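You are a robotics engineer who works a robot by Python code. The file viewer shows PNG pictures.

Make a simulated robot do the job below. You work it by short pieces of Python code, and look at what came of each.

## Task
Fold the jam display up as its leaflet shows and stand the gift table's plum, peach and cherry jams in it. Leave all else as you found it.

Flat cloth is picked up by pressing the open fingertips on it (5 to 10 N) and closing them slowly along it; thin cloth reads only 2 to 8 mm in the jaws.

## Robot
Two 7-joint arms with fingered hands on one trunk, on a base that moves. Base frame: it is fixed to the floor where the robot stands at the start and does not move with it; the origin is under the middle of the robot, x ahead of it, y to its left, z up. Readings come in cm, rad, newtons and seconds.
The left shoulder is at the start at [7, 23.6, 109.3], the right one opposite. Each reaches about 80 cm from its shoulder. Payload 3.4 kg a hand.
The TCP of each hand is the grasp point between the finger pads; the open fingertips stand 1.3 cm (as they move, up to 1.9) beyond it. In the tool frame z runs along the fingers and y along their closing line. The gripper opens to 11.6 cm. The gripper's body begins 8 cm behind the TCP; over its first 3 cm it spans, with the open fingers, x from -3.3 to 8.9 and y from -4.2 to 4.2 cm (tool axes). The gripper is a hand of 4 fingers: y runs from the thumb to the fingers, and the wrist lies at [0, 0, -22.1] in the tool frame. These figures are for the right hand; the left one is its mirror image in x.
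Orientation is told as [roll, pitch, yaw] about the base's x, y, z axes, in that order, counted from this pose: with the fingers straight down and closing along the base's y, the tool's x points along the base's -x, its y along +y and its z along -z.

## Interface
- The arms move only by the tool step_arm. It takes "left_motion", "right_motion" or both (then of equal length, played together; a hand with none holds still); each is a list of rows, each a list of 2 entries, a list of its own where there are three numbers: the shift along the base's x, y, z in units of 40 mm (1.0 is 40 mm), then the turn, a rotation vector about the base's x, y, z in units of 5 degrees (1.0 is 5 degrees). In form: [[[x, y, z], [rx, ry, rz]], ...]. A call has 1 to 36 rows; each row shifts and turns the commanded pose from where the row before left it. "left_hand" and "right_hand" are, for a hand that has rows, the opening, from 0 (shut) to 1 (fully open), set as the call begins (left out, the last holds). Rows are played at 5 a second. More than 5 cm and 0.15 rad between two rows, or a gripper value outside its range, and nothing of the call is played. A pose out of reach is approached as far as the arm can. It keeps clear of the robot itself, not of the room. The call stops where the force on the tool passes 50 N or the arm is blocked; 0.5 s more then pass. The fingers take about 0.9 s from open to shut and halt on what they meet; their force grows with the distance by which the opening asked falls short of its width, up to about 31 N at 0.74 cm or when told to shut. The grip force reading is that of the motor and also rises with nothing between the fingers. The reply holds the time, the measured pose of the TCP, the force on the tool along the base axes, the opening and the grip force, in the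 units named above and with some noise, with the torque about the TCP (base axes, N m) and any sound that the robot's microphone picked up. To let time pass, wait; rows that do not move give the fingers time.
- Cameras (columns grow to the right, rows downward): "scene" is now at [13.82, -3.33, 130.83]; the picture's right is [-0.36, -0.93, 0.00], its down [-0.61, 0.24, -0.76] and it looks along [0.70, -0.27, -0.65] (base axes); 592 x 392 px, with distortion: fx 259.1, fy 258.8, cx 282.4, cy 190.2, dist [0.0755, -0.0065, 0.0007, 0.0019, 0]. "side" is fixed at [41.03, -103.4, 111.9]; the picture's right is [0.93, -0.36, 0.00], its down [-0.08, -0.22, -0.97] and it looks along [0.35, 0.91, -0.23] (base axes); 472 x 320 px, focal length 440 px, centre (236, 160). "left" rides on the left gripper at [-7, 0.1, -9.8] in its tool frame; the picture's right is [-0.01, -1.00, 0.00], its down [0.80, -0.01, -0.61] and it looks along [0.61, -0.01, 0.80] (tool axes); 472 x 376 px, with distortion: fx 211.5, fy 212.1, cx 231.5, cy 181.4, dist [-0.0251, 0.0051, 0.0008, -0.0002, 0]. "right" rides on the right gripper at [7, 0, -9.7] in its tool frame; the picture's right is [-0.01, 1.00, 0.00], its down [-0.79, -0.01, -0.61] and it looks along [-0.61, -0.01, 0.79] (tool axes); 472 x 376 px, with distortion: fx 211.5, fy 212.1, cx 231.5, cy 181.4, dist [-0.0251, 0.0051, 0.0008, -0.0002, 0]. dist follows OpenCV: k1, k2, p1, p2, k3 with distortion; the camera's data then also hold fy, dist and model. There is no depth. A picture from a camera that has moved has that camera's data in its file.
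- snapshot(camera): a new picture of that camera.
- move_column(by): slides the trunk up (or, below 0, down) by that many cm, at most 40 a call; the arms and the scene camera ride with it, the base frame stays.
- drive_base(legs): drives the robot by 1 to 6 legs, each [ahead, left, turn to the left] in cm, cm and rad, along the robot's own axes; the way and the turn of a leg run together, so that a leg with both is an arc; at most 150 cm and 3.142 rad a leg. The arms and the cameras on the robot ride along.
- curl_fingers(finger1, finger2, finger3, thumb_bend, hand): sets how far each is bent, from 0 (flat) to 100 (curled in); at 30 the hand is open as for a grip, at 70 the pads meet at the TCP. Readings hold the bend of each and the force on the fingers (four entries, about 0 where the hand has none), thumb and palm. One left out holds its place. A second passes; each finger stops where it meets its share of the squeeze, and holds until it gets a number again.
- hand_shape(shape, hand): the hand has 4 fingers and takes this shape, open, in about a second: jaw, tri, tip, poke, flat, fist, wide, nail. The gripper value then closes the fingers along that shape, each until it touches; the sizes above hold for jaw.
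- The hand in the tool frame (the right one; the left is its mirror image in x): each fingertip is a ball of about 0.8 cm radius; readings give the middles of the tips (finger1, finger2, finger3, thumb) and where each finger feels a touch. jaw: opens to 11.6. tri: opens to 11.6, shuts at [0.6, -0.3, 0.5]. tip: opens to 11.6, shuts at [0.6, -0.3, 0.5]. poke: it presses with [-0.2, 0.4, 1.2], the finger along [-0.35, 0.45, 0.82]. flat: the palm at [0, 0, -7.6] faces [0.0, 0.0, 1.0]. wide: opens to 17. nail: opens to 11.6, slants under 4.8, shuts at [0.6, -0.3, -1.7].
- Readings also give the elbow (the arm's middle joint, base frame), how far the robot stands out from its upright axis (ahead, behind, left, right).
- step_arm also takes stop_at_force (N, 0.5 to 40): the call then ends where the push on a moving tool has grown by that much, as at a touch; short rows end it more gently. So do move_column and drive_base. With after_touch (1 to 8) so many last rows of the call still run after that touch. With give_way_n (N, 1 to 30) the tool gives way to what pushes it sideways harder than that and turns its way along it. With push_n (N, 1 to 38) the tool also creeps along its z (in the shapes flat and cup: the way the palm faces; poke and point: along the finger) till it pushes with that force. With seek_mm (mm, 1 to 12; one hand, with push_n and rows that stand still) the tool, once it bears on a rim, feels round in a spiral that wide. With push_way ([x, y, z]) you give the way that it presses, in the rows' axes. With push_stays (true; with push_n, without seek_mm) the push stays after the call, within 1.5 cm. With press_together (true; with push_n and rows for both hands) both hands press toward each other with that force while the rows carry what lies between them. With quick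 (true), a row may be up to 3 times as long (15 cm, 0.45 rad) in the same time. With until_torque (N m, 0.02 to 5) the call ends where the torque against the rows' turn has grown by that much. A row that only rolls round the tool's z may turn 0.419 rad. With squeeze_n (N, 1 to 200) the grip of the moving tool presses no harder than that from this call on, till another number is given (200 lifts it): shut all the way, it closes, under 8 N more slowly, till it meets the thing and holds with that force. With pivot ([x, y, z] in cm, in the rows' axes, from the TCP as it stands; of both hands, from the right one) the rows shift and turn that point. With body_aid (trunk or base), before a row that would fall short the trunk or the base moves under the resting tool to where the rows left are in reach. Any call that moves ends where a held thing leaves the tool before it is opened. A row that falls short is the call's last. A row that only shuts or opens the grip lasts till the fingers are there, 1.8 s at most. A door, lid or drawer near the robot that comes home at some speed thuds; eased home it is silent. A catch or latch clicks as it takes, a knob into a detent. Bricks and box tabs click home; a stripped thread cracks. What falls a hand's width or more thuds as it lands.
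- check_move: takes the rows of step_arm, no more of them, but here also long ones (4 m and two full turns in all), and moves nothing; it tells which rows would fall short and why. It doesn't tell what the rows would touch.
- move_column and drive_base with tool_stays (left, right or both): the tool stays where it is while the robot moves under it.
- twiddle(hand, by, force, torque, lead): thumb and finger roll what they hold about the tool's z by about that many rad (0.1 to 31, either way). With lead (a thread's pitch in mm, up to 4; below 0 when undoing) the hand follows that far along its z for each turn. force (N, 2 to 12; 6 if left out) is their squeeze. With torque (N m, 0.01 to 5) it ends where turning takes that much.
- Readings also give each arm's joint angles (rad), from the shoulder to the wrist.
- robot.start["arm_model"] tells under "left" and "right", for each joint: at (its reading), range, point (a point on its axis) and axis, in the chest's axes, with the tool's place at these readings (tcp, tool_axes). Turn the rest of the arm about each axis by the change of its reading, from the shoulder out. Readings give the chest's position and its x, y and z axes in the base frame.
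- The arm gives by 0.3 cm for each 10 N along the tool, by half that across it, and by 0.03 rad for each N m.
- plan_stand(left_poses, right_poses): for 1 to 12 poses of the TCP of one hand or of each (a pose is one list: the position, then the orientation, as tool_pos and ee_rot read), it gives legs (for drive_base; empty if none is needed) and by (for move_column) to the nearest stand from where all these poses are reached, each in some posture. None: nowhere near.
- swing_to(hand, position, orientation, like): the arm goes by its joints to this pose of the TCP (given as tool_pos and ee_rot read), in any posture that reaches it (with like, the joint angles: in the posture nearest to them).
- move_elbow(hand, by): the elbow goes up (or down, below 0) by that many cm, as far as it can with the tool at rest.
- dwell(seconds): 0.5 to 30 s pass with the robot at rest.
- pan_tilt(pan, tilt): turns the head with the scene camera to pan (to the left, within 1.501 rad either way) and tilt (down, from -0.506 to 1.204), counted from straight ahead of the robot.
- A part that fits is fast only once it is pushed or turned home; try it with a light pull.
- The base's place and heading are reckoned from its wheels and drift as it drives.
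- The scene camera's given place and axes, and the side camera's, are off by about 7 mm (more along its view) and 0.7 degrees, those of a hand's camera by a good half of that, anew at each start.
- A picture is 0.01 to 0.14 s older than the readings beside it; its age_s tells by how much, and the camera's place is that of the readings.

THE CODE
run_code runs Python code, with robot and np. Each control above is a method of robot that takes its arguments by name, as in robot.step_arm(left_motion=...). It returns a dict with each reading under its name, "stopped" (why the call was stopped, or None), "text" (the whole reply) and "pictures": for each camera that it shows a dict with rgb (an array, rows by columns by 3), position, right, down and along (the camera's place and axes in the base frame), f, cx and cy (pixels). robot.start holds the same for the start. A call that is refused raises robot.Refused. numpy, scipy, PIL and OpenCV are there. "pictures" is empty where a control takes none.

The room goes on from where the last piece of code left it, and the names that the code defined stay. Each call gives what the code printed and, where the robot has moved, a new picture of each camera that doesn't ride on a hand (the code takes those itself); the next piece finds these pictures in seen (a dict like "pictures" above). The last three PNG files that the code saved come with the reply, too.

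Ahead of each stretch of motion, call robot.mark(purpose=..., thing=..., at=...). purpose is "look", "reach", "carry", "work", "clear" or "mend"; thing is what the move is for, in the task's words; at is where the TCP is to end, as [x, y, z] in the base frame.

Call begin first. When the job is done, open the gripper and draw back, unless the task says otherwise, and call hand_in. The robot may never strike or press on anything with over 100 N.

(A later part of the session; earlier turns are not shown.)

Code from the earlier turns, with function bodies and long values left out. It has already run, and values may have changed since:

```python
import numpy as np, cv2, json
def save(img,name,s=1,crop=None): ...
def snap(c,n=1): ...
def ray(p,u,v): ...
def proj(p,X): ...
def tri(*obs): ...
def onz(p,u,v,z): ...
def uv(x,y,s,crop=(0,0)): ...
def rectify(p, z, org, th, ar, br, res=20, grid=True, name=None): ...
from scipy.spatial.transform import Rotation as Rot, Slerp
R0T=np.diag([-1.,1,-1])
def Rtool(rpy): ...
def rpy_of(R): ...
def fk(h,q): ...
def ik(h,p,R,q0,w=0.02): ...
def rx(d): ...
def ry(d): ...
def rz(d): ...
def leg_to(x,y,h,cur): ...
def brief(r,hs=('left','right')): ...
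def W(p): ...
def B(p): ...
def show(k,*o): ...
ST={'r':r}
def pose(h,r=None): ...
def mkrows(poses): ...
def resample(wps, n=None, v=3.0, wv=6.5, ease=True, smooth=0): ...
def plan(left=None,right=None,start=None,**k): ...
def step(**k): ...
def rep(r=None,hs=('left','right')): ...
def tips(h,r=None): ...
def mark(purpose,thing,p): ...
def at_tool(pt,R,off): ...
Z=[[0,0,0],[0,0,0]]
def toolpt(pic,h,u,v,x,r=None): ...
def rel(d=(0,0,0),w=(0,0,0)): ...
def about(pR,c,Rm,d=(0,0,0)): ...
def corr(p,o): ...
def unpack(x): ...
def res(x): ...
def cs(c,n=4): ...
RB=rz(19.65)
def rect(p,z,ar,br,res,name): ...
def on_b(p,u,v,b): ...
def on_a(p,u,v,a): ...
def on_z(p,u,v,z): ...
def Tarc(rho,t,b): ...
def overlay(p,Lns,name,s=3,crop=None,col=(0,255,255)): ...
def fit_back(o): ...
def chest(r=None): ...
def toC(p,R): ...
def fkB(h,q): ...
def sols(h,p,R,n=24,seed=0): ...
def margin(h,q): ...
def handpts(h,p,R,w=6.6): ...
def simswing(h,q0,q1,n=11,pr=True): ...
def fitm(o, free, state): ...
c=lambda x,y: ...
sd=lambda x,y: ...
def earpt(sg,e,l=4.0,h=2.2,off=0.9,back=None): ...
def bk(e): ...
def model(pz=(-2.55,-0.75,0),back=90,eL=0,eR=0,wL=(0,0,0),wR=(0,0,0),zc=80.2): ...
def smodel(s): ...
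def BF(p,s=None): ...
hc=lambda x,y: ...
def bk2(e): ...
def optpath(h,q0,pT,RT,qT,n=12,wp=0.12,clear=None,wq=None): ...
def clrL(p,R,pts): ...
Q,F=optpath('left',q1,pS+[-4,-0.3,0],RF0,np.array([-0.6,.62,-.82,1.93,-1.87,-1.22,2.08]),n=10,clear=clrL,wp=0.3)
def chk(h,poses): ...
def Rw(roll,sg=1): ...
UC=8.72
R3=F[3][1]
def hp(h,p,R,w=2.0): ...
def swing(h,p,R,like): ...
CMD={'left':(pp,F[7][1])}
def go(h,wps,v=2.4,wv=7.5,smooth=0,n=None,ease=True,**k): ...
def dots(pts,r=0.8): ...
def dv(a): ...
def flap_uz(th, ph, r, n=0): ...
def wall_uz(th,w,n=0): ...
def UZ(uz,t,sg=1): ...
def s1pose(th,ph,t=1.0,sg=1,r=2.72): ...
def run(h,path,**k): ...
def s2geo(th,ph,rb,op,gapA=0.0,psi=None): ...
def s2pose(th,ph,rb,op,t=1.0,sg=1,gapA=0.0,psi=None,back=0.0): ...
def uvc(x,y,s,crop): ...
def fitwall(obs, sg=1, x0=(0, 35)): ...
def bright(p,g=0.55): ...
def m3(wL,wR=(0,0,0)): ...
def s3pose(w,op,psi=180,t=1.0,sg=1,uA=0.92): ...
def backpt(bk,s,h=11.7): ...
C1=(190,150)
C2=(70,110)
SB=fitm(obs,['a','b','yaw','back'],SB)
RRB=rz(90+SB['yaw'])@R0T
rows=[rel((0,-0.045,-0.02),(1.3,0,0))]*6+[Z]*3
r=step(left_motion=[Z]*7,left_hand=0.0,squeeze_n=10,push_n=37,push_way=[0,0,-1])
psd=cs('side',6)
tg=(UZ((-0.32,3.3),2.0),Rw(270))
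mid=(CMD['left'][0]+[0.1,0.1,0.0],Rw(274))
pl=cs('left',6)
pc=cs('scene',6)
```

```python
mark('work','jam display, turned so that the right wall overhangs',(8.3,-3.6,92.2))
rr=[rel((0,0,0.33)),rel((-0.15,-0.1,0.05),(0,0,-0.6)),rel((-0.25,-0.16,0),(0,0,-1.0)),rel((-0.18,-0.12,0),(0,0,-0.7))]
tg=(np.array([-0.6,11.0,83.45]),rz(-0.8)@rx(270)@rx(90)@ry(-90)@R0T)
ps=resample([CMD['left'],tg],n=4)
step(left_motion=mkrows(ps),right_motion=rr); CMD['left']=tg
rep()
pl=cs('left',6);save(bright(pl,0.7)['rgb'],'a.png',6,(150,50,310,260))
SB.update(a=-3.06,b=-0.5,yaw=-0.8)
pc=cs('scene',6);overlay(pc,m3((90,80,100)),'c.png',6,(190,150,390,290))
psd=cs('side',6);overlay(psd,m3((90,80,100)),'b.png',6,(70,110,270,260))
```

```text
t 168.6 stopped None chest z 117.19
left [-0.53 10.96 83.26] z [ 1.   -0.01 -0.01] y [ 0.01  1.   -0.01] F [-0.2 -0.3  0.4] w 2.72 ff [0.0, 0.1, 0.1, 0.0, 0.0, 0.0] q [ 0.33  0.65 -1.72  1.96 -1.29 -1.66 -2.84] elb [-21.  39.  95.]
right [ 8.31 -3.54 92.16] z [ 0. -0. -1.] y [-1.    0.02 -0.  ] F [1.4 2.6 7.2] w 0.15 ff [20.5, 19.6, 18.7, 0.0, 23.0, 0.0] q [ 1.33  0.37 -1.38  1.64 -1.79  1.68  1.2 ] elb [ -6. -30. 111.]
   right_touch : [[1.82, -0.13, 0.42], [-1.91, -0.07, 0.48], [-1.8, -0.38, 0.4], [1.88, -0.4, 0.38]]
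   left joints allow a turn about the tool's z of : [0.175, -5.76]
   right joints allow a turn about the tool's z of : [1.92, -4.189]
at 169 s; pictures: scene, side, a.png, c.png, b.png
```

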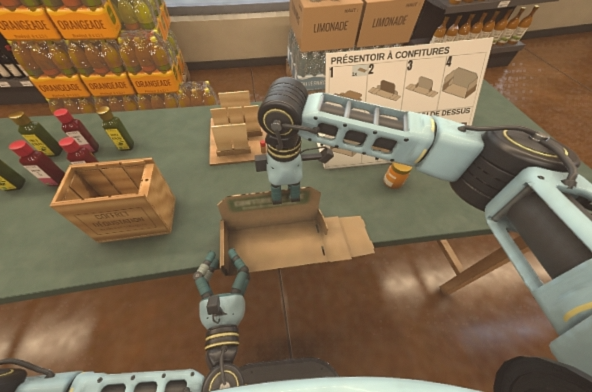

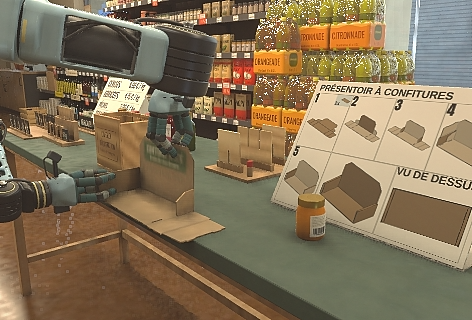

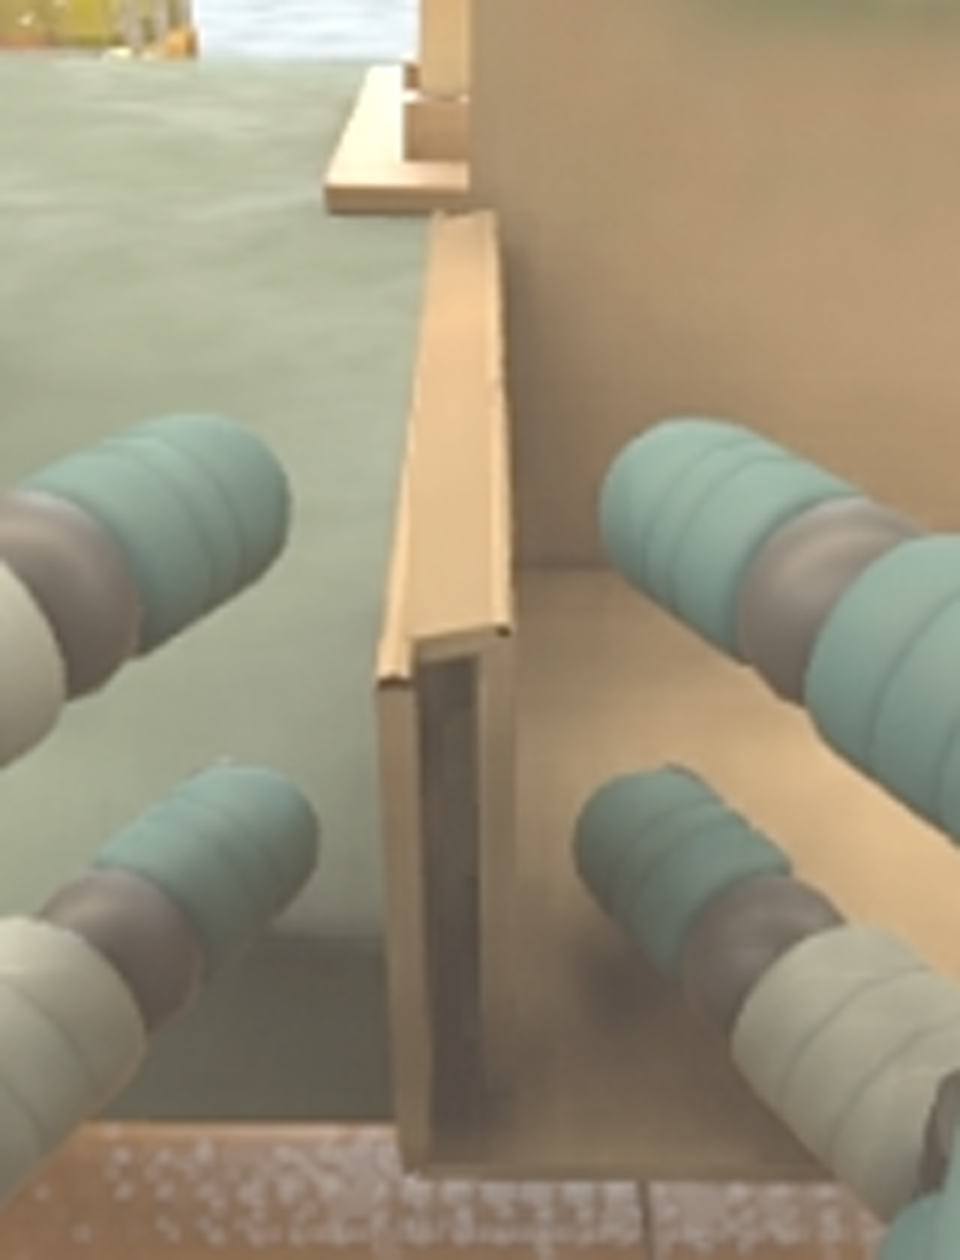

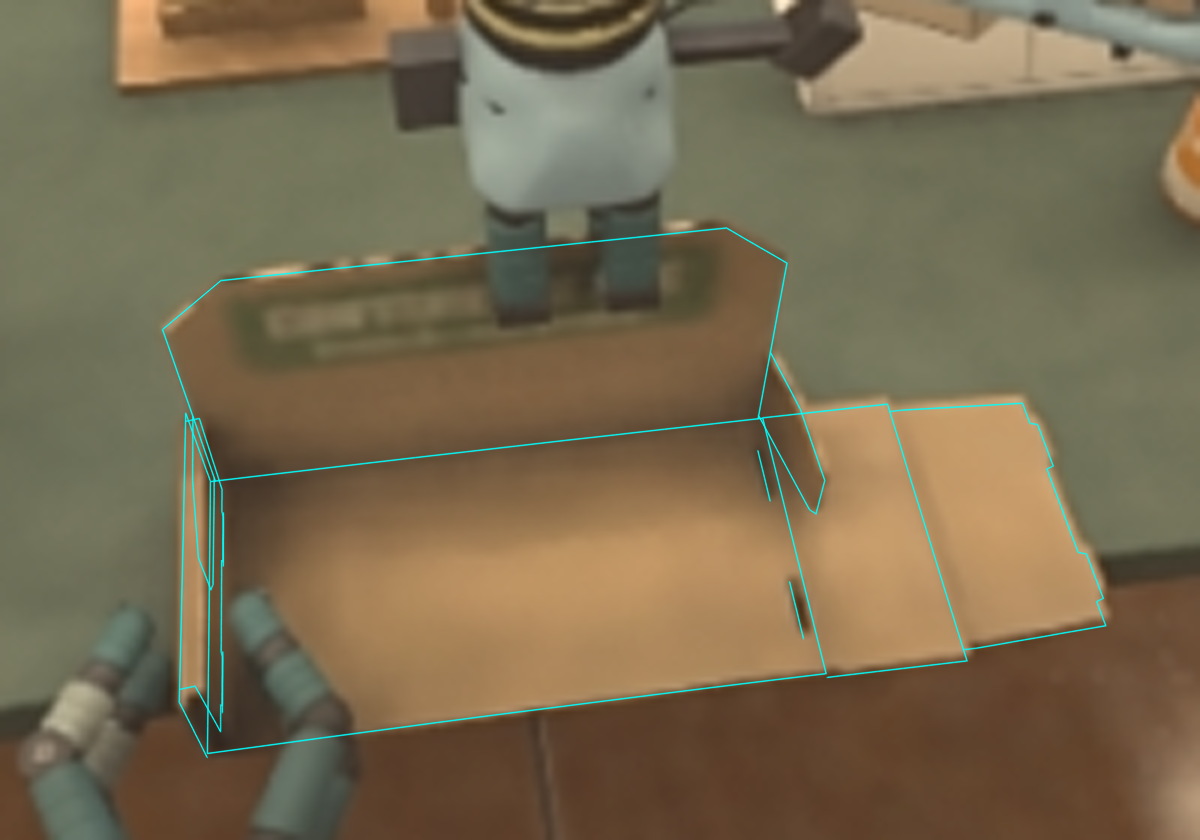

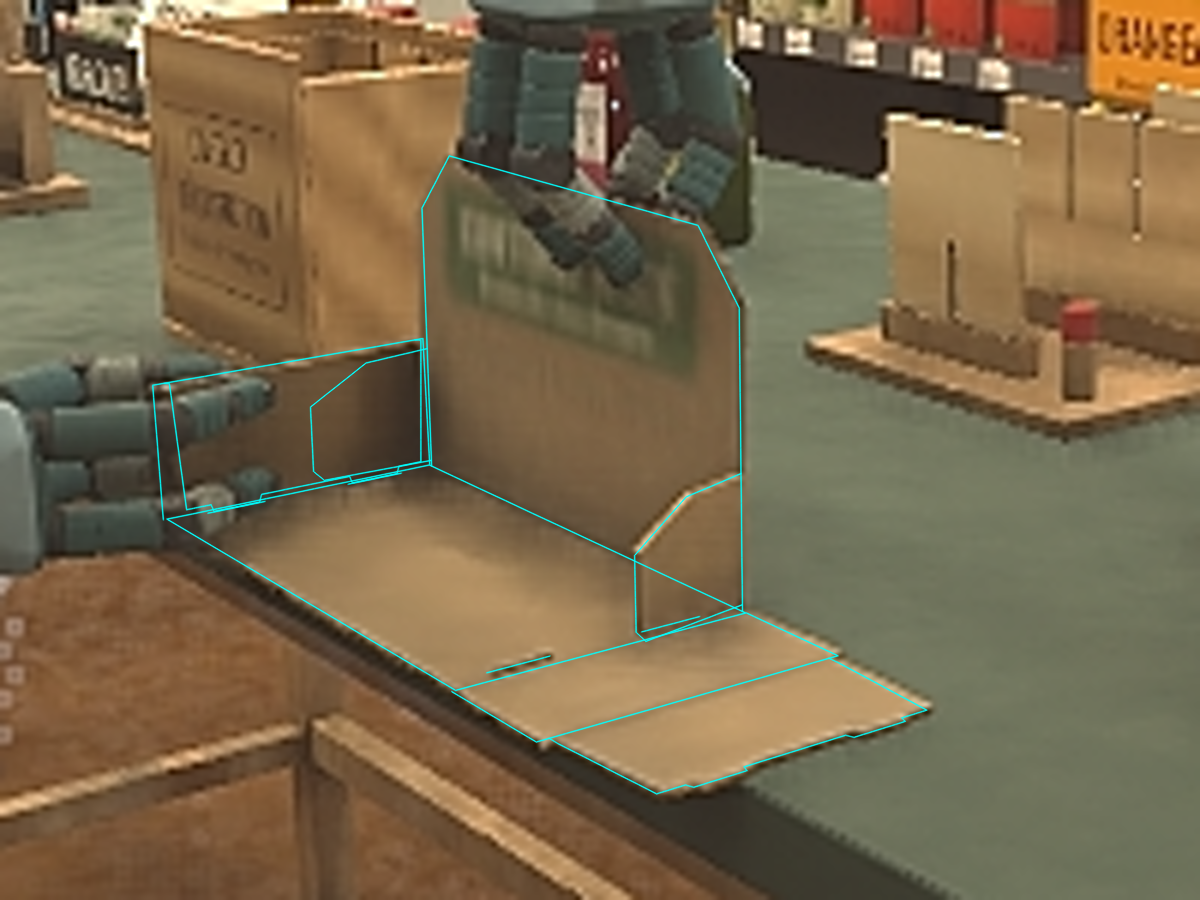

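```python
mark('work','left side wall of the jam display, held',CMD['left'][0])
step(left_motion=[Z,Z],left_hand=0.0,squeeze_n=22)
rep()
SB.update(a=-2.95,b=-0.5,yaw=-0.4)
def Rw(roll,sg=1): return rz(SB['yaw'])@rx(sg*roll)@rx(90)@ry(-90)@R0T
def mir(R): return np.diag([1,-1,1.])@R@np.diag([-1,1,1.])
qR=np.array(ST['r']['right_joint angles']);print(fkB('right',qR)[2].round(1))
pPreR=UZ((UC,0),-1.9,-1);print(pPreR)
for q in sols('right',pPreR,Rw(0,-1),30):
    if q[5]<0: print(q.round(2),round(margin('right',q),2),fkB('right',q)[2][3].round(0))
def clrR(p,R,pts):
    H=handpts('right',p,R,5.5)[:4]
    return 0.6*np.maximum(0,np.minimum(H[:,0]+4.5,88-H[:,2]))
p1=np.array([-5,-16,88.]);q1,e=ik('right',*toC(p1,RRB),qR);print(q1.round(2),e)
QR,FR=optpath('right',q1,pPreR+[-1,0,0],Rw(0,-1),np.array([0.1,.5,-1.4,1.8,-1.45,-1.6,2.0]),n=10,clear=clrR,wp=0.3)
for q,f_ in zip(QR,FR): print(q.round(2),f_[0].round(1),'z',f_[1][:,2].round(2),'y',f_[1][:,1].round(2),'wr',f_[2][5].round(0),'elb',f_[2][3].round(0))
```

```text
t 170.0 stopped None chest z 117.19
left [-0.52 10.97 83.32] z [ 1.   -0.01 -0.01] y [ 0.01  1.   -0.01] F [ 0.7 -0.9 -0.1] w 0.84 ff [18.2, 18.1, 17.6, 0.0, 19.3, 0.1] q [ 0.33  0.65 -1.72  1.96 -1.29 -1.66 -2.84] elb [-20.  39.  95.]
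right [ 8.34 -3.81 92.06] z [ 0. -0. -1.] y [-1.    0.02 -0.  ] F [-0.3  1.6  8.6] w 0.15 ff [21.2, 20.0, 18.6, 0.1, 22.6, 0.0] q [ 1.33  0.37 -1.38  1.64 -1.79  1.69  1.2 ] elb [ -6. -30. 111.]
   left_mean force : [0.39, 0.03, 0.22]
   left_touch : [[-1.95, 0.38, 0.4], [1.82, 0.35, 0.37], [1.94, -0.54, 0.44], [-1.79, -0.59, 0.32]]
   right_mean force : [0.26, 2.1, 7.37]
   right_touch : [[1.8, -0.01, 0.36], [-1.89, -0.05, 0.32], [-1.72, -0.29, 0.44], [1.89, -0.4, 0.39]]
   left joints allow a turn about the tool's z of : [0.175, -5.76]
[[-31.2 -14.6 117.2]
 [-31.7 -21.3 117.2]
 [-24.4 -24.8 115.4]
 [ -6.3 -30.3 111.5]
 [  0.  -22.4 112. ]
 [  8.   -3.5 114.4]
 [  8.   -3.5 108.9]]
[ -4.99251103 -20.90623798  80.0040981 ]
[-0.88 -0.37  0.2   1.94  2.36 -0.7  -2.56] 0.03 [-49. -11.  99.]
[-0.88 -0.37  0.2   1.94  2.36 -0.7  -2.56] 0.03 [-49. -11.  99.]
[-0.88 -0.37  0.2   1.94  2.36 -0.7  -2.56] 0.03 [-49. -11.  99.]
[-0.71  0.68 -0.54  1.94 -2.02 -0.9   2.33] 0.44 [-45. -37.  99.]
[-0.59  0.8  -0.71  1.94 -1.88 -1.02  2.27] 0.56 [-42. -39.  99.]
[-0.11  0.99 -1.31  1.94 -1.6  -1.34  2.21] 0.58 [-34. -43. 100.]
[-0.01  1.01 -1.42  1.94 -1.56 -1.39  2.21] 0.58 [-33. -43. 100.]
[ 0.13  1.01 -1.58  1.94 -1.51 -1.46  2.22] 0.55 [-31. -43. 100.]
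[ 0.7   0.89 -2.26  1.94 -1.25 -1.77  2.28] 0.24 [-22. -42. 102.]
[ 2.55  2.34  2.43  1.94 -1.87 -1.03  2.27] 0.14 [-42. -39.  99.]
[ 1.18  1.01 -1.44  2.33 -1.86  1.56  1.23] 3.175528936214636e-05
[ 1.18  1.01 -1.44  2.33 -1.86  1.56  1.23] [ -5. -16.  88.] z [ 0.  0. -1.] y [-1.   -0.02  0.  ] wr [ -5. -16. 110.] elb [-17. -44. 111.]
[ 1.14  1.18 -1.39  2.31 -1.73  1.33  0.82] [ -4.  -16.4  88.4] z [ 0.    0.21 -0.98] y [-0.97 -0.22 -0.05] wr [ -4. -21. 110.] elb [-21. -46. 112.]
[ 1.06  1.35 -1.38  2.31 -1.64  1.03  0.49] [ -3.3 -16.8  87.9] z [ 0.08  0.42 -0.91] y [-0.93 -0.29 -0.21] wr [ -5. -26. 108.] elb [-26. -48. 113.]
[ 0.94  1.49 -1.4   2.31 -1.56  0.71  0.23] [ -2.7 -17.2  87.1] z [ 0.2   0.56 -0.8 ] y [-0.89 -0.24 -0.39] wr [ -7. -30. 105.] elb [-29. -49. 115.]
[ 0.81  1.57 -1.43  2.31 -1.48  0.38  0.02] [ -2.2 -17.6  86.1] z [ 0.36  0.63 -0.69] y [-0.83 -0.13 -0.55] wr [-10. -32. 101.] elb [-31. -49. 116.]
[ 0.6   1.6  -1.54  2.31 -1.75 -0.21  0.13] [ -2.4 -18.   85.5] z [ 0.63  0.63 -0.45] y [-0.67  0.15 -0.73] wr [-16. -32.  96.] elb [-32. -49. 116.]
[ 0.47  1.55 -1.58  2.24 -1.85 -0.55  0.18] [ -3.1 -18.6  85.4] z [ 0.74  0.61 -0.28] y [-0.56  0.32 -0.77] wr [-19. -32.  92.] elb [-32. -49. 114.]
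[ 0.36  1.45 -1.59  2.13 -1.93 -0.85  0.24] [ -3.8 -19.2  85.3] z [ 0.81  0.57 -0.1 ] y [-0.43  0.48 -0.76] wr [-22. -32.  87.] elb [-31. -48. 111.]
[ 0.27  1.32 -1.59  2.   -1.99 -1.11  0.3 ] [ -4.5 -19.7  85.3] z [0.86 0.51 0.09] y [-0.3   0.63 -0.72] wr [-23. -31.  83.] elb [-31. -47. 108.]
[ 0.19  1.2  -1.57  1.88 -2.   -1.32  0.42] [ -5.2 -20.3  85. ] z [0.88 0.41 0.23] y [-0.21  0.79 -0.58] wr [-25. -29.  80.] elb [-31. -46. 105.]
[ 0.05  1.02 -1.52  1.95 -1.55 -1.45  2.21] [ -6.  -20.9  80.1] z [ 1.   -0.01  0.  ] y [-0.  0.  1.] wr [-28. -21.  80.] elb [-32. -43. 100.]
at 170 s; pictures: scene, side
```

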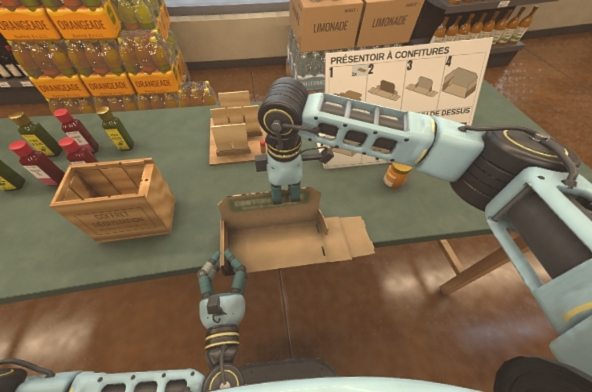

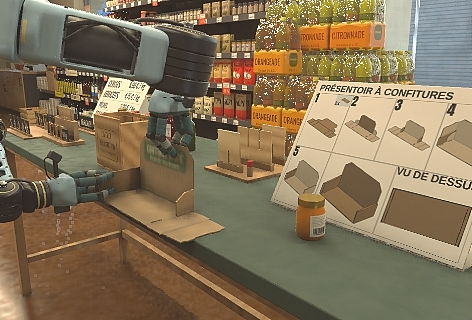

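```python
pr,Rr=pose('right');CMD['right']=(pr+[0,0,-0.2],rz(90-1.4)@R0T)
R3r=mir(R3);R7r=mir(F[7][1]);R9r=mir(F[9][1])
sl=Slerp([0,1],Rot.from_matrix([CMD['right'][1],R3r]))
wps=[(pr+[0,0,2.0],CMD['right'][1]),(pr+[-0.3,-0.3,4.3],CMD['right'][1]),(np.array([3.5,-8.5,95.5]),sl(0.2).as_matrix()),(np.array([-3.0,-14.5,91]),sl(0.6).as_matrix()),(np.array([-7.5,-19.0,85.5]),R3r)]
ps=resample([CMD['right']]+wps,v=2.6,wv=7.5,smooth=1)
q3r,e=ik('right',*toC(*ps[-1]),np.array([1.2,1.6,-1.7,2.3,-1.4,0.7,1.9]));print(q3r.round(2),e)
print(len(ps),chk('right',ps))
if 'reach' in chk('right',ps)[0] and 'short' not in chk('right',ps)[0]:
    mark('clear','back panel of the jam display',ps[-1][0])
    run('right',ps[1:],right_hand=2.6/11.6)
    rep()
    pl=cs('left',6);overlay(pl,m3((90,80,100)),'a.png',2.5)
    pc=cs('scene',6);overlay(pc,m3((90,80,100)),'c.png',6,(190,150,390,290))
    psd=cs('side',6);overlay(psd,m3((90,80,100)),'b.png',6,(70,110,270,260))
```

```text
[ 1.19  1.51 -1.7   2.2  -1.18  0.87  1.68] 2.00901514267029e-05
17 ['every row is in reach']
t 174.5 stopped None chest z 117.17
left [-0.57 10.92 83.27] z [ 1.   -0.01 -0.01] y [ 0.01  1.   -0.01] F [-0.3  0.3  0.6] w 0.83 ff [19.1, 20.7, 19.2, 0.0, 20.7, 0.0] q [ 0.33  0.65 -1.72  1.96 -1.28 -1.66 -2.84] elb [-20.  39.  95.]
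right [ -7.55 -18.81  85.39] z [-0.05  0.63 -0.78] y [-0.17  0.76  0.63] F [0.1 0.4 0.3] w 2.82 ff [0.1, 0.1, 0.1, 0.0, 0.1, 0.0] q [ 0.69  1.51 -1.2   2.22 -1.22  0.9   1.72] elb [-29. -49. 115.]
   left_touch : [[-1.88, 0.4, 0.41], [1.93, 0.37, 0.33], [1.86, -0.61, 0.42], [-1.84, -0.61, 0.27]]
   right joints allow a turn about the tool's z of : [1.222, -4.712]
at 175 s; pictures: scene, side, a.png, c.png, b.png
```

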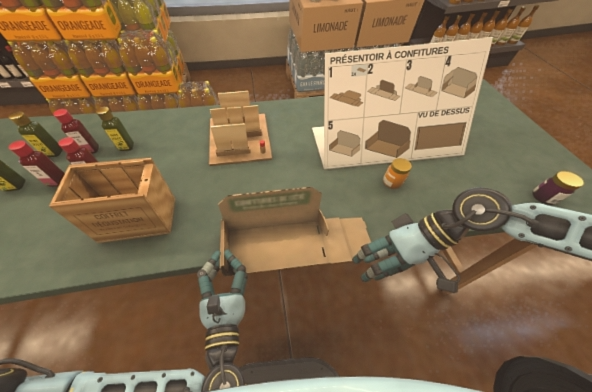

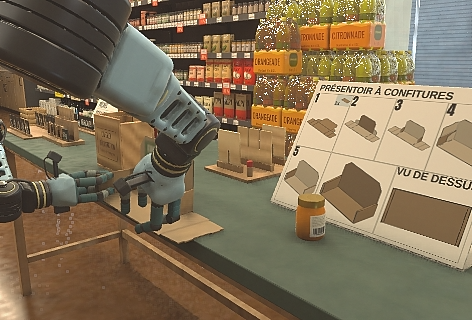

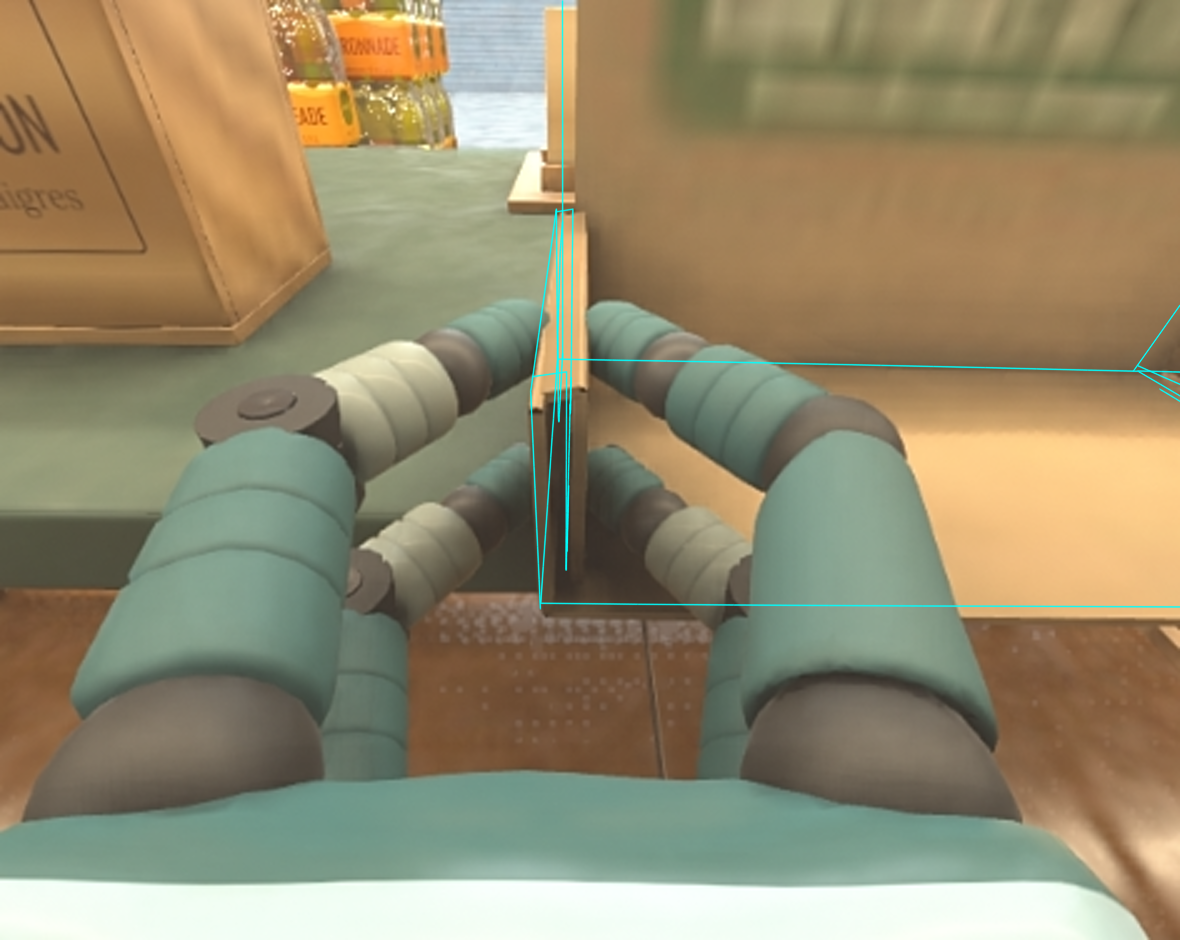

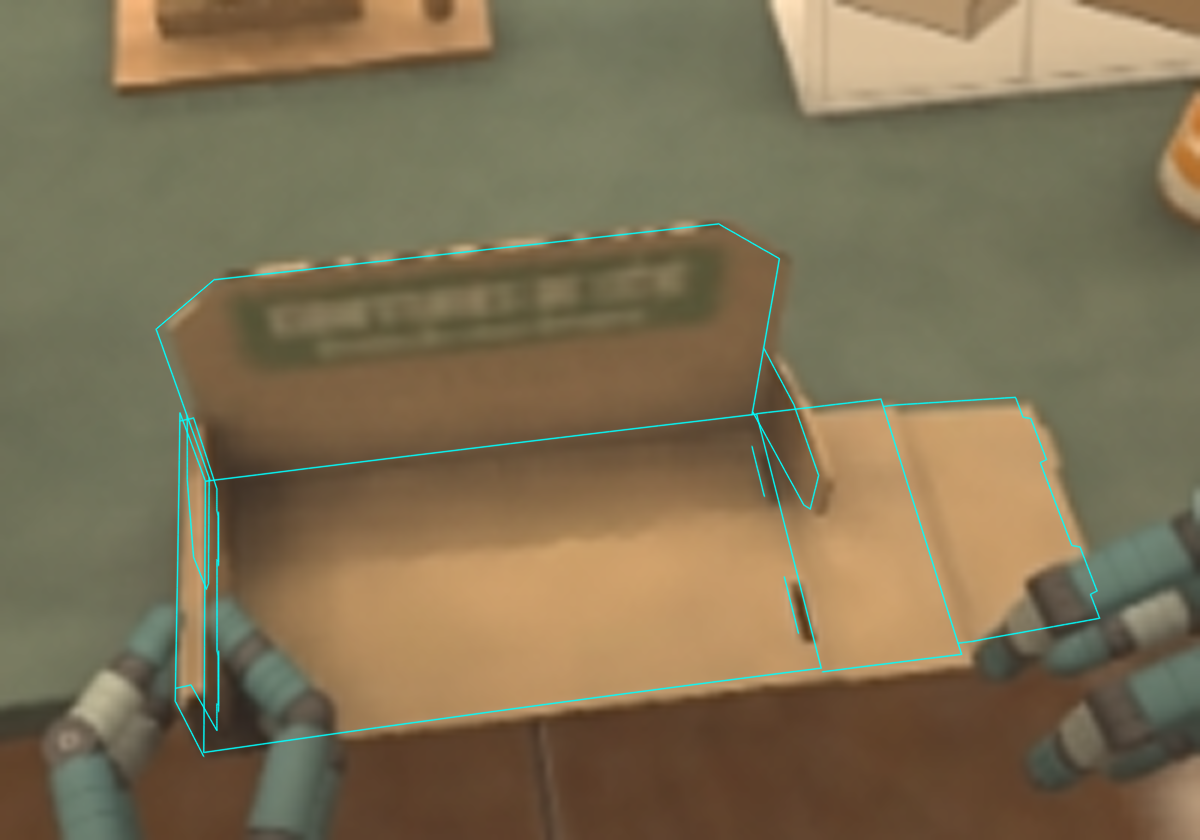

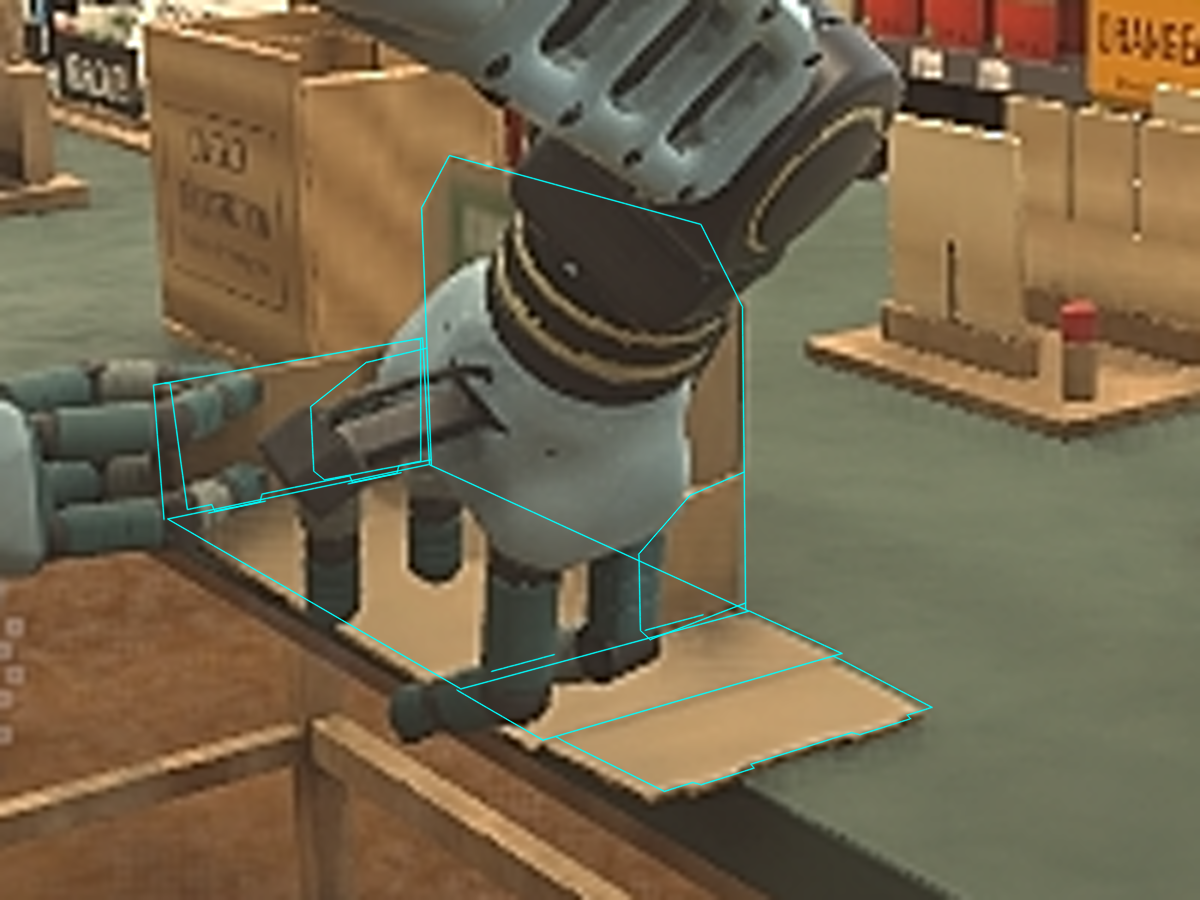

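```python
pr_=cs('right',6)
obs=[(pc,'slotR2',(0,1),uvc(802,612,6,C1)),(pc,'inR',11,uvc(1030,403,6,C1)),(pc,'outR',1,uvc(972,667,6,C1)),(pc,'back',3,uvc(727,222,6,C1)),(pc,'back',4,uvc(790,258,6,C1)),(pc,'back',1,uvc(163,330,6,C1)),
(psd,'inR',2,uvc(655,800,6,C2)),(psd,'inR',11,uvc(926,713,6,C2)),(pl,'outL',0,uvc(548,615,2.5,(0,0))),(pl,'outL',1,uvc(537,410,2.5,(0,0)))]
SB.update(tL=90,fL=180,eL=90)
SB=fitm(obs,['a','b','yaw','back'],SB)
overlay(bright(pr_,0.8),m3((90,80,100)),'a.png',2.5)
qR=np.array(ST['r']['right_joint angles'])
ppR=np.array([-9.5,-20.5,83.5]);qeR,e=ik('right',*toC(ppR,R7r),np.array([0.1,1.5,-1.5,2.25,-1.7,-0.9,2.1]));print(qeR.round(2),e)
for t in np.linspace(0,1,7):
    p,R,pts=fkB('right',qR*(1-t)+qeR*t);H=hp('right',p,R,2.2);print('   ',p.round(1),'amax %.1f zmin %.1f'%(H[:,0].max()+1,H[:4,2].min()-1),'wr',pts[5].round(0))
```

```text
{'a': np.float64(-3.34), 'b': np.float64(-0.66), 'yaw': np.float64(-0.71), 'back': np.float64(87.26)} rms 1.04
[ 0.12  1.6  -1.47  2.23 -1.96 -0.77  2.36] 2.3945161980773238e-05
    [ -7.8 -18.9  85.5] amax -1.4 zmin 82.6 wr [ -7. -33. 103.]
    [ -6.2 -19.2  82.3] amax -1.6 zmin 79.3 wr [ -9. -33.  99.]
    [ -5.2 -19.7  80.3] amax -2.2 zmin 77.1 wr [-12. -33.  96.]
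    [ -5.1 -20.1  79.3] amax -2.0 zmin 75.9 wr [-15. -33.  94.]
    [ -5.7 -20.4  79.6] amax -2.7 zmin 76.0 wr [-19. -33.  92.]
    [ -7.2 -20.5  81. ] amax -4.4 zmin 77.3 wr [-22. -34.  91.]
    [ -9.5 -20.5  83.5] amax -6.8 zmin 79.8 wr [-26. -34.  90.]
at 175 s; pictures: a.png
```

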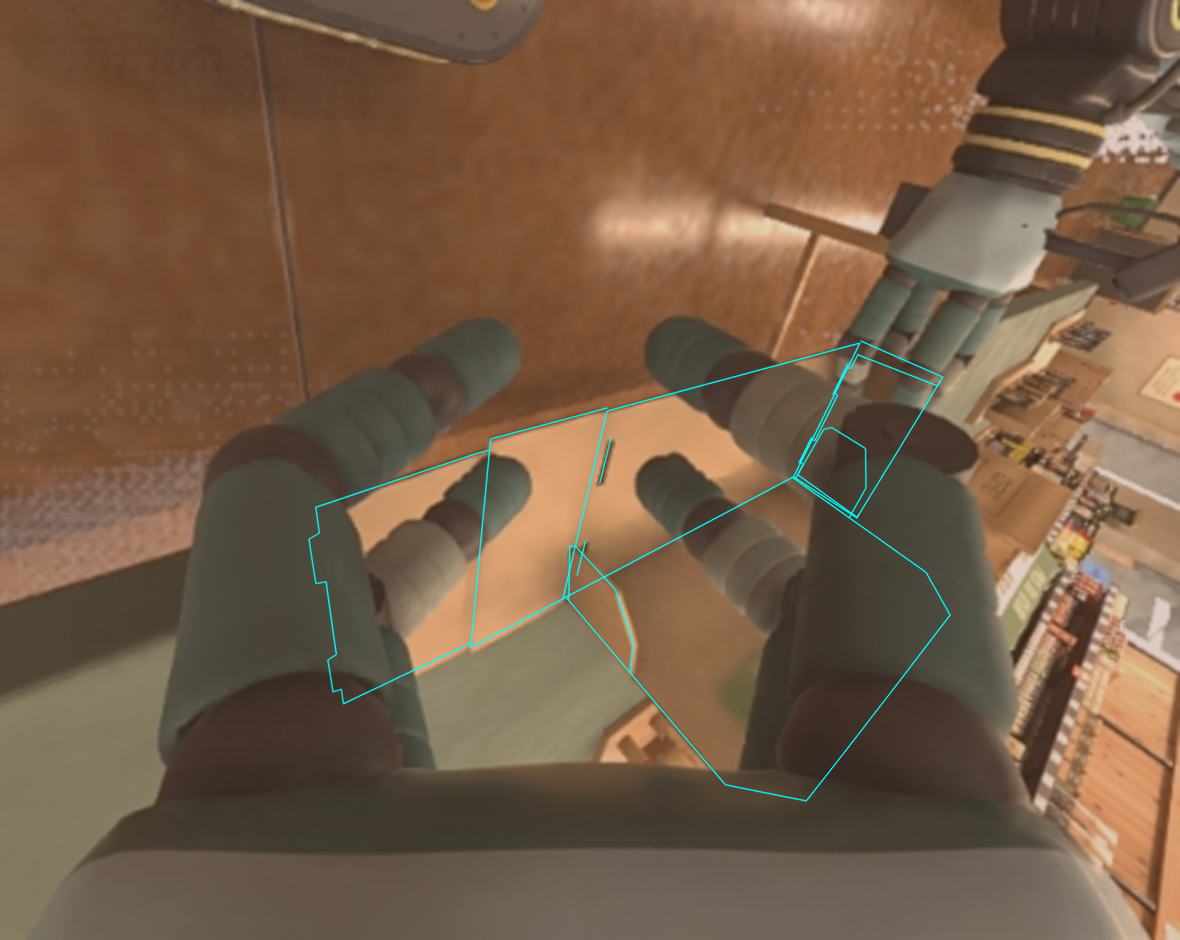

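```python
def hsph(h,p,R,w=2.2):
    sx=1 if h=='right' else -1
    P=[[x,s*(w+(5.4-w)*f),0.5-4.9*f,0.9+0.3*f] for x in(-1.9,1.9) for s in(-1,1) for f in (0,0.33,0.66,1)]+[[sx*7.5,0,-9.5,1.8],[-sx*4,0,-10,1.8],[0,0,-11,4.5],[0,0,-17,4.5],[0,0,-22,5.5]]
    P=np.array(P);return p+P[:,:3]@R.T,P[:,3]
def boxd(X,lo,hi): return np.linalg.norm(np.maximum(0,np.maximum(np.array(lo)-X,X-np.array(hi))),axis=1)
def clr(h,p,R,w=2.2):
    X,r=hsph(h,p,R,w)
    return min((boxd(X,(0,-90,76),(70,90,80.15))-r).min(),(boxd(X,(-3.75,-24,80),(8,12,80.35))-r).min())
best=[]
for k in (6,7):
  for a_ in (-9,-10.5,-12):
    for z_ in (83,86,89):
      for b_ in (-18,-21):
       for j1 in (-0.2,0.1):
        pp=np.array([a_,b_,z_]);qe,e=ik('right',*toC(pp,mir(F[k][1])),np.array([j1,1.5,-1.3-j1,2.25,-1.7,-0.9,2.1]))
        if e>0.05 or margin('right',qe)<0.1 or qe[5]>-0.5: continue
        c=min(clr('right',*fkB('right',qR*(1-t)+qe*t)[:2]) for t in np.linspace(0,1,13))
        best.append((c,k,pp,qe))
for c,k,pp,qe in sorted(best,key=lambda x:-x[0])[:14]: print(round(c,2),k,pp,qe.round(2))
```

```text
0.27 7 [-12 -18  86] [ 0.02  1.64 -1.46  2.38 -1.89 -0.8   2.2 ]
0.25 7 [-12 -18  86] [-0.28  1.65 -1.17  2.38 -1.87 -0.82  2.19]
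-0.01 6 [ -9 -21  89] [-0.32  2.01 -0.88  2.41 -2.02 -0.67  2.61]
-0.01 6 [-12 -18  83] [-0.26  1.68 -1.04  2.31 -2.07 -0.53  2.41]
-0.04 6 [ -9 -21  89] [-0.09  1.95 -1.06  2.41 -2.14 -0.58  2.69]
-0.04 6 [-12 -18  83] [ 0.04  1.67 -1.33  2.31 -2.12 -0.51  2.44]
-0.05 7 [-10.5 -18.   86. ] [ 0.05  1.63 -1.43  2.37 -1.86 -0.76  2.21]
-0.06 7 [-12 -18  83] [-0.27  1.54 -1.18  2.26 -1.92 -0.79  2.22]
-0.06 7 [-12 -18  83] [ 0.03  1.54 -1.48  2.26 -1.91 -0.8   2.21]
-0.07 7 [-10.5 -18.   86. ] [-0.25  1.64 -1.14  2.37 -1.85 -0.77  2.21]
-0.16 6 [-10.5 -18.   86. ] [-0.27  1.8  -0.96  2.4  -2.   -0.53  2.43]
-0.19 7 [-12 -21  86] [-0.29  1.73 -1.16  2.33 -1.94 -0.88  2.33]
-0.19 7 [-12 -21  86] [ 0.01  1.72 -1.44  2.33 -1.98 -0.84  2.35]
-0.24 6 [-12 -21  86] [-0.35  1.9  -0.98  2.36 -2.08 -0.69  2.52]
at 175 s; pictures: none, as the robot has not moved
```

```python
pPreR=UZ((UC,0),-1.9,-1)
rollR=[(s1pose(0,0,sg=-1)),(s1pose(8,94,sg=-1)),(s2pose(1,38,3.2,3.3,sg=-1)),(s2pose(45,106,3.2,3.3,sg=-1)),(s3pose(3,1,180,sg=-1))]
res=[]
for (da,db,dz) in [(0,0,0),(-1,0,2),(-1,2,0),(-1,-2,0),(-1,0,-2),(-1,3,-2),(-1,-3,2)]:
    Ps=[(-8.3,-19.2,84.3),(-8.6,-19.4,83.4),(-8.5,-19.7,82.5),(-8.2,-20,81.7),(-7.6,-20.4,81),(-6.8,-20.7,80.5)]
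    wt=[0.7,1,1,0.8,0.5,0.2]
    wps=[(np.array(p)+w*np.array([da,db,dz]),mir(F[k][1])) for p,w,k in zip(Ps,wt,range(4,10))]+[(pPreR,Rw(0,-1))]
    ps=resample([CMD['right']]+wps,v=2.2,wv=7.0,smooth=1)
    print((da,db,dz),len(ps),round(min(clr('right',*p) for p in ps[:-3]),2),chk('right',ps+rollR)[0][:150])
```

```text
(0, 0, 0) 19 1.77 right hand would fall short: row 22, 23 (row 22: joint 3, 6, 7 at its end (1 is at the shoulder); short by 6.9 cm and 1.361 rad; another posture of th
(-1, 0, 2) 19 1.76 right hand would fall short: row 22, 23 (row 22: joint 3, 6, 7 at its end (1 is at the shoulder); short by 6.9 cm and 1.361 rad; another posture of th
(-1, 2, 0) 19 1.95 right hand would fall short: row 22, 23 (row 22: joint 3, 6, 7 at its end (1 is at the shoulder); short by 6.9 cm and 1.361 rad; another posture of th
(-1, -2, 0) 19 1.95 right hand would fall short: row 22, 23 (row 22: joint 3, 6, 7 at its end (1 is at the shoulder); short by 7.0 cm and 1.361 rad; another posture of th
(-1, 0, -2) 19 2.2 right hand would fall short: row 22, 23 (row 22: joint 3, 6, 7 at its end (1 is at the shoulder); short by 6.9 cm and 1.361 rad; another posture of th
(-1, 3, -2) 19 2.2 right hand would fall short: row 22, 23 (row 22: the arm would meet the robot's body; short by 2.2 cm and 0.436 rad; another posture of the arm reache
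(-1, -3, 2) 19 1.76 right hand would fall short: row 22, 23 (row 22: joint 3, 6, 7 at its end (1 is at the shoulder); short by 6.9 cm and 1.361 rad; another posture of th
at 175 s; pictures: scene, side
```

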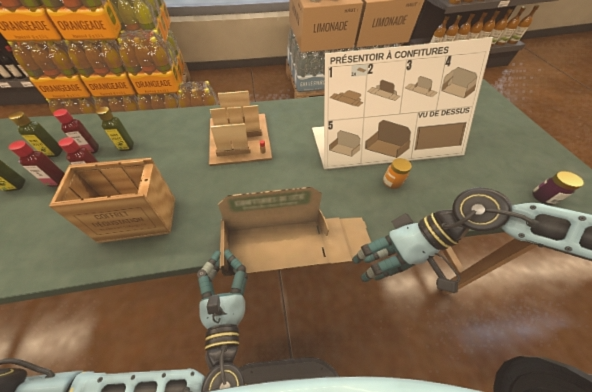

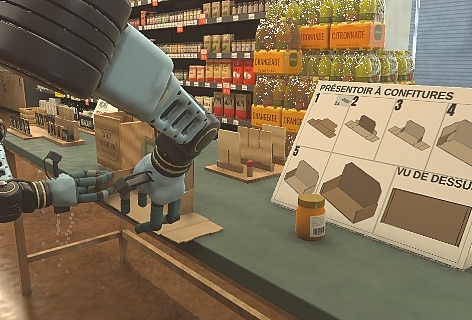

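```python
Ps=[(-8.6,-19.2,84.3),(-9.0,-19.4,83.4),(-8.9,-19.7,82.5),(-8.5,-20,81.7),(-7.8,-20.4,81),(-6.9,-20.7,80.5)]
def mkp(tilt,wv=7.0):
    wt=[1,1,0.85,0.6,0.35,0.15]
    wps=[(np.array(p),Rot.from_rotvec(np.radians(tilt*w)*np.array([0,-0.77,-0.63])).as_matrix()@mir(F[k][1])) for p,w,k in zip(Ps,wt,range(4,10))]+[(pPreR,Rw(0,-1))]
    return resample([CMD['right']]+wps,v=2.2,wv=wv,smooth=1)
for tilt in (-12,-6,3,6,9,12,16,20,25):
    ps=mkp(tilt)
    print(tilt,len(ps),round(min(clr('right',*p) for p in ps[:-3]),2),chk('right',ps+rollR)[0][:130])
```

```text
-12 20 1.85 right hand would fall short: row 23, 24 (row 23: the arm would meet the robot's body; short by 2.2 cm and 0.436 rad; another postu
-6 19 1.86 right hand would fall short: row 22, 23 (row 22: joint 3, 6, 7 at its end (1 is at the shoulder); short by 7.0 cm and 1.361 rad; a
3 19 1.85 right hand would fall short: row 22, 23 (row 22: joint 3, 6, 7 at its end (1 is at the shoulder); short by 6.9 cm and 1.361 rad; a
6 19 1.85 right hand would fall short: row 22, 23 (row 22: joint 3, 6, 7 at its end (1 is at the shoulder); short by 6.9 cm and 1.361 rad; a
9 19 1.85 right hand would fall short: row 22, 23 (row 22: joint 3, 6, 7 at its end (1 is at the shoulder); short by 6.9 cm and 1.361 rad; a
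12 19 1.85 right hand would fall short: row 22, 23 (row 22: joint 3, 6, 7 at its end (1 is at the shoulder); short by 6.9 cm and 1.361 rad; a
16 19 1.85 right hand would fall short: row 22, 23 (row 22: joint 3, 6, 7 at its end (1 is at the shoulder); short by 6.9 cm and 1.361 rad; a
20 19 1.85 right hand would fall short: row 22, 23 (row 22: joint 3, 6, 7 at its end (1 is at the shoulder); short by 6.9 cm and 1.361 rad; a
25 20 1.84 right hand would fall short: row 17, 23, 24 (row 17: the arm would meet the robot's body; short by 0.4 cm and 0.052 rad; another p
at 175 s; pictures: scene, side
```

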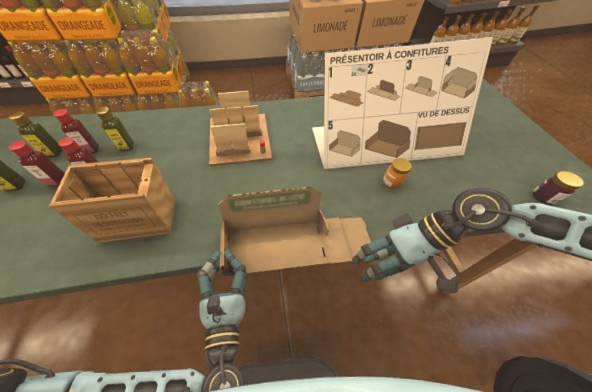

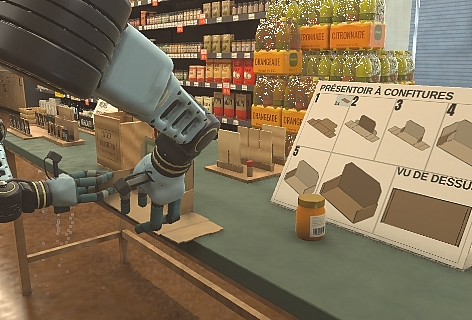

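```python
tg=(np.array([-10.5,-19.0,84.2]),mir(F[4][1]))
q_,e=ik('right',*toC(*tg),qR);print(q_.round(2),e)
mark('reach','right side wall of the jam display',pPreR)
go('right',[tg],v=1.6,wv=6)
rep(hs=('right',))
qR=np.array(ST['r']['right_joint angles'])
best=[]
for k in (7,8):
  for a_ in (-8,-9,-10):
    for z_ in (81,82.5):
       for j1 in (-0.2,0.1):
        pp=np.array([a_,-20,z_]);qe,e=ik('right',*toC(pp,mir(F[k][1])),np.array([j1,1.5,-1.3-j1,2.25,-1.7,-0.9,2.1]))
        if e>0.05 or margin('right',qe)<0.1 or qe[5]>-0.5: continue
        c=min(clr('right',*fkB('right',qR*(1-t)+qe*t)[:2]) for t in np.linspace(0,1,13))
        best.append((c,k,pp,qe))
for c,k,pp,qe in sorted(best,key=lambda x:-x[0])[:24]: print(round(c,2),k,pp,qe.round(2))
```

```text
[ 0.62  1.68 -1.38  2.3  -0.96  0.54  1.42] 4.041732512539875e-05
t 175.9 stopped None chest z 117.17
right [-10.51 -19.05  84.12] z [ 0.12  0.72 -0.68] y [-0.06  0.69  0.72] F [-0.5 -0.9 -0.5] w 2.82 ff [0.0, 0.0, 0.0, 0.0, 0.0, 0.1] q [ 0.57  1.69 -1.34  2.31 -0.95  0.53  1.4 ] elb [-33. -49. 118.]
   left_touch : [[-1.91, 0.32, 0.31], [1.96, 0.34, 0.4], [1.86, -0.6, 0.35], [-1.81, -0.58, 0.28]]
   right joints allow a turn about the tool's z of : [1.571, -4.363]
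0.78 7 [-10.  -20.   82.5] [-0.23  1.55 -1.14  2.21 -1.96 -0.77  2.34]
0.77 7 [-10.  -20.   82.5] [ 0.06  1.56 -1.44  2.21 -1.95 -0.78  2.33]
0.55 7 [-10 -20  81] [ 0.07  1.51 -1.46  2.15 -1.97 -0.78  2.34]
0.54 7 [-10 -20  81] [-0.22  1.5  -1.16  2.15 -1.99 -0.76  2.35]
0.26 7 [ -9.  -20.   82.5] [-0.21  1.54 -1.13  2.2  -1.95 -0.74  2.35]
0.24 7 [ -9.  -20.   82.5] [ 0.08  1.55 -1.43  2.2  -1.94 -0.75  2.35]
0.22 8 [-10 -20  81] [-0.    1.35 -1.49  2.1  -1.81 -1.06  2.22]
0.21 8 [-10.  -20.   82.5] [-0.28  1.39 -1.19  2.17 -1.84 -1.01  2.22]
0.16 8 [-10.  -20.   82.5] [-0.    1.4  -1.49  2.17 -1.8  -1.05  2.2 ]
0.15 8 [-10 -20  81] [-0.27  1.34 -1.2   2.1  -1.86 -1.    2.24]
-0.02 7 [ -9 -20  81] [ 0.09  1.5  -1.44  2.14 -1.96 -0.76  2.36]
-0.03 7 [ -9 -20  81] [-0.2   1.49 -1.15  2.14 -1.98 -0.74  2.37]
-0.18 7 [ -8.  -20.   82.5] [-0.19  1.53 -1.11  2.19 -1.95 -0.71  2.37]
-0.19 7 [ -8.  -20.   82.5] [ 0.1   1.54 -1.41  2.19 -1.93 -0.72  2.36]
-0.31 8 [ -9.  -20.   82.5] [-0.26  1.38 -1.18  2.16 -1.82 -0.98  2.22]
-0.36 8 [ -9.  -20.   82.5] [ 0.02  1.39 -1.48  2.16 -1.78 -1.03  2.21]
-0.39 8 [ -9 -20  81] [ 0.01  1.35 -1.48  2.1  -1.8  -1.03  2.23]
-0.44 8 [ -9 -20  81] [-0.26  1.33 -1.19  2.1  -1.84 -0.98  2.24]
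-0.62 7 [ -8 -20  81] [ 0.11  1.49 -1.43  2.13 -1.95 -0.73  2.37]
-0.64 7 [ -8 -20  81] [-0.17  1.48 -1.13  2.13 -1.98 -0.71  2.38]
-0.71 8 [ -8.  -20.   82.5] [-0.25  1.37 -1.16  2.16 -1.8  -0.95  2.23]
-0.77 8 [ -8 -20  81] [ 0.03  1.34 -1.46  2.1  -1.78 -1.01  2.23]
-0.79 8 [ -8.  -20.   82.5] [ 0.03  1.39 -1.46  2.16 -1.76 -1.    2.21]
-0.88 8 [ -8 -20  81] [-0.24  1.33 -1.17  2.1  -1.83 -0.95  2.25]
at 176 s; pictures: scene, side
```

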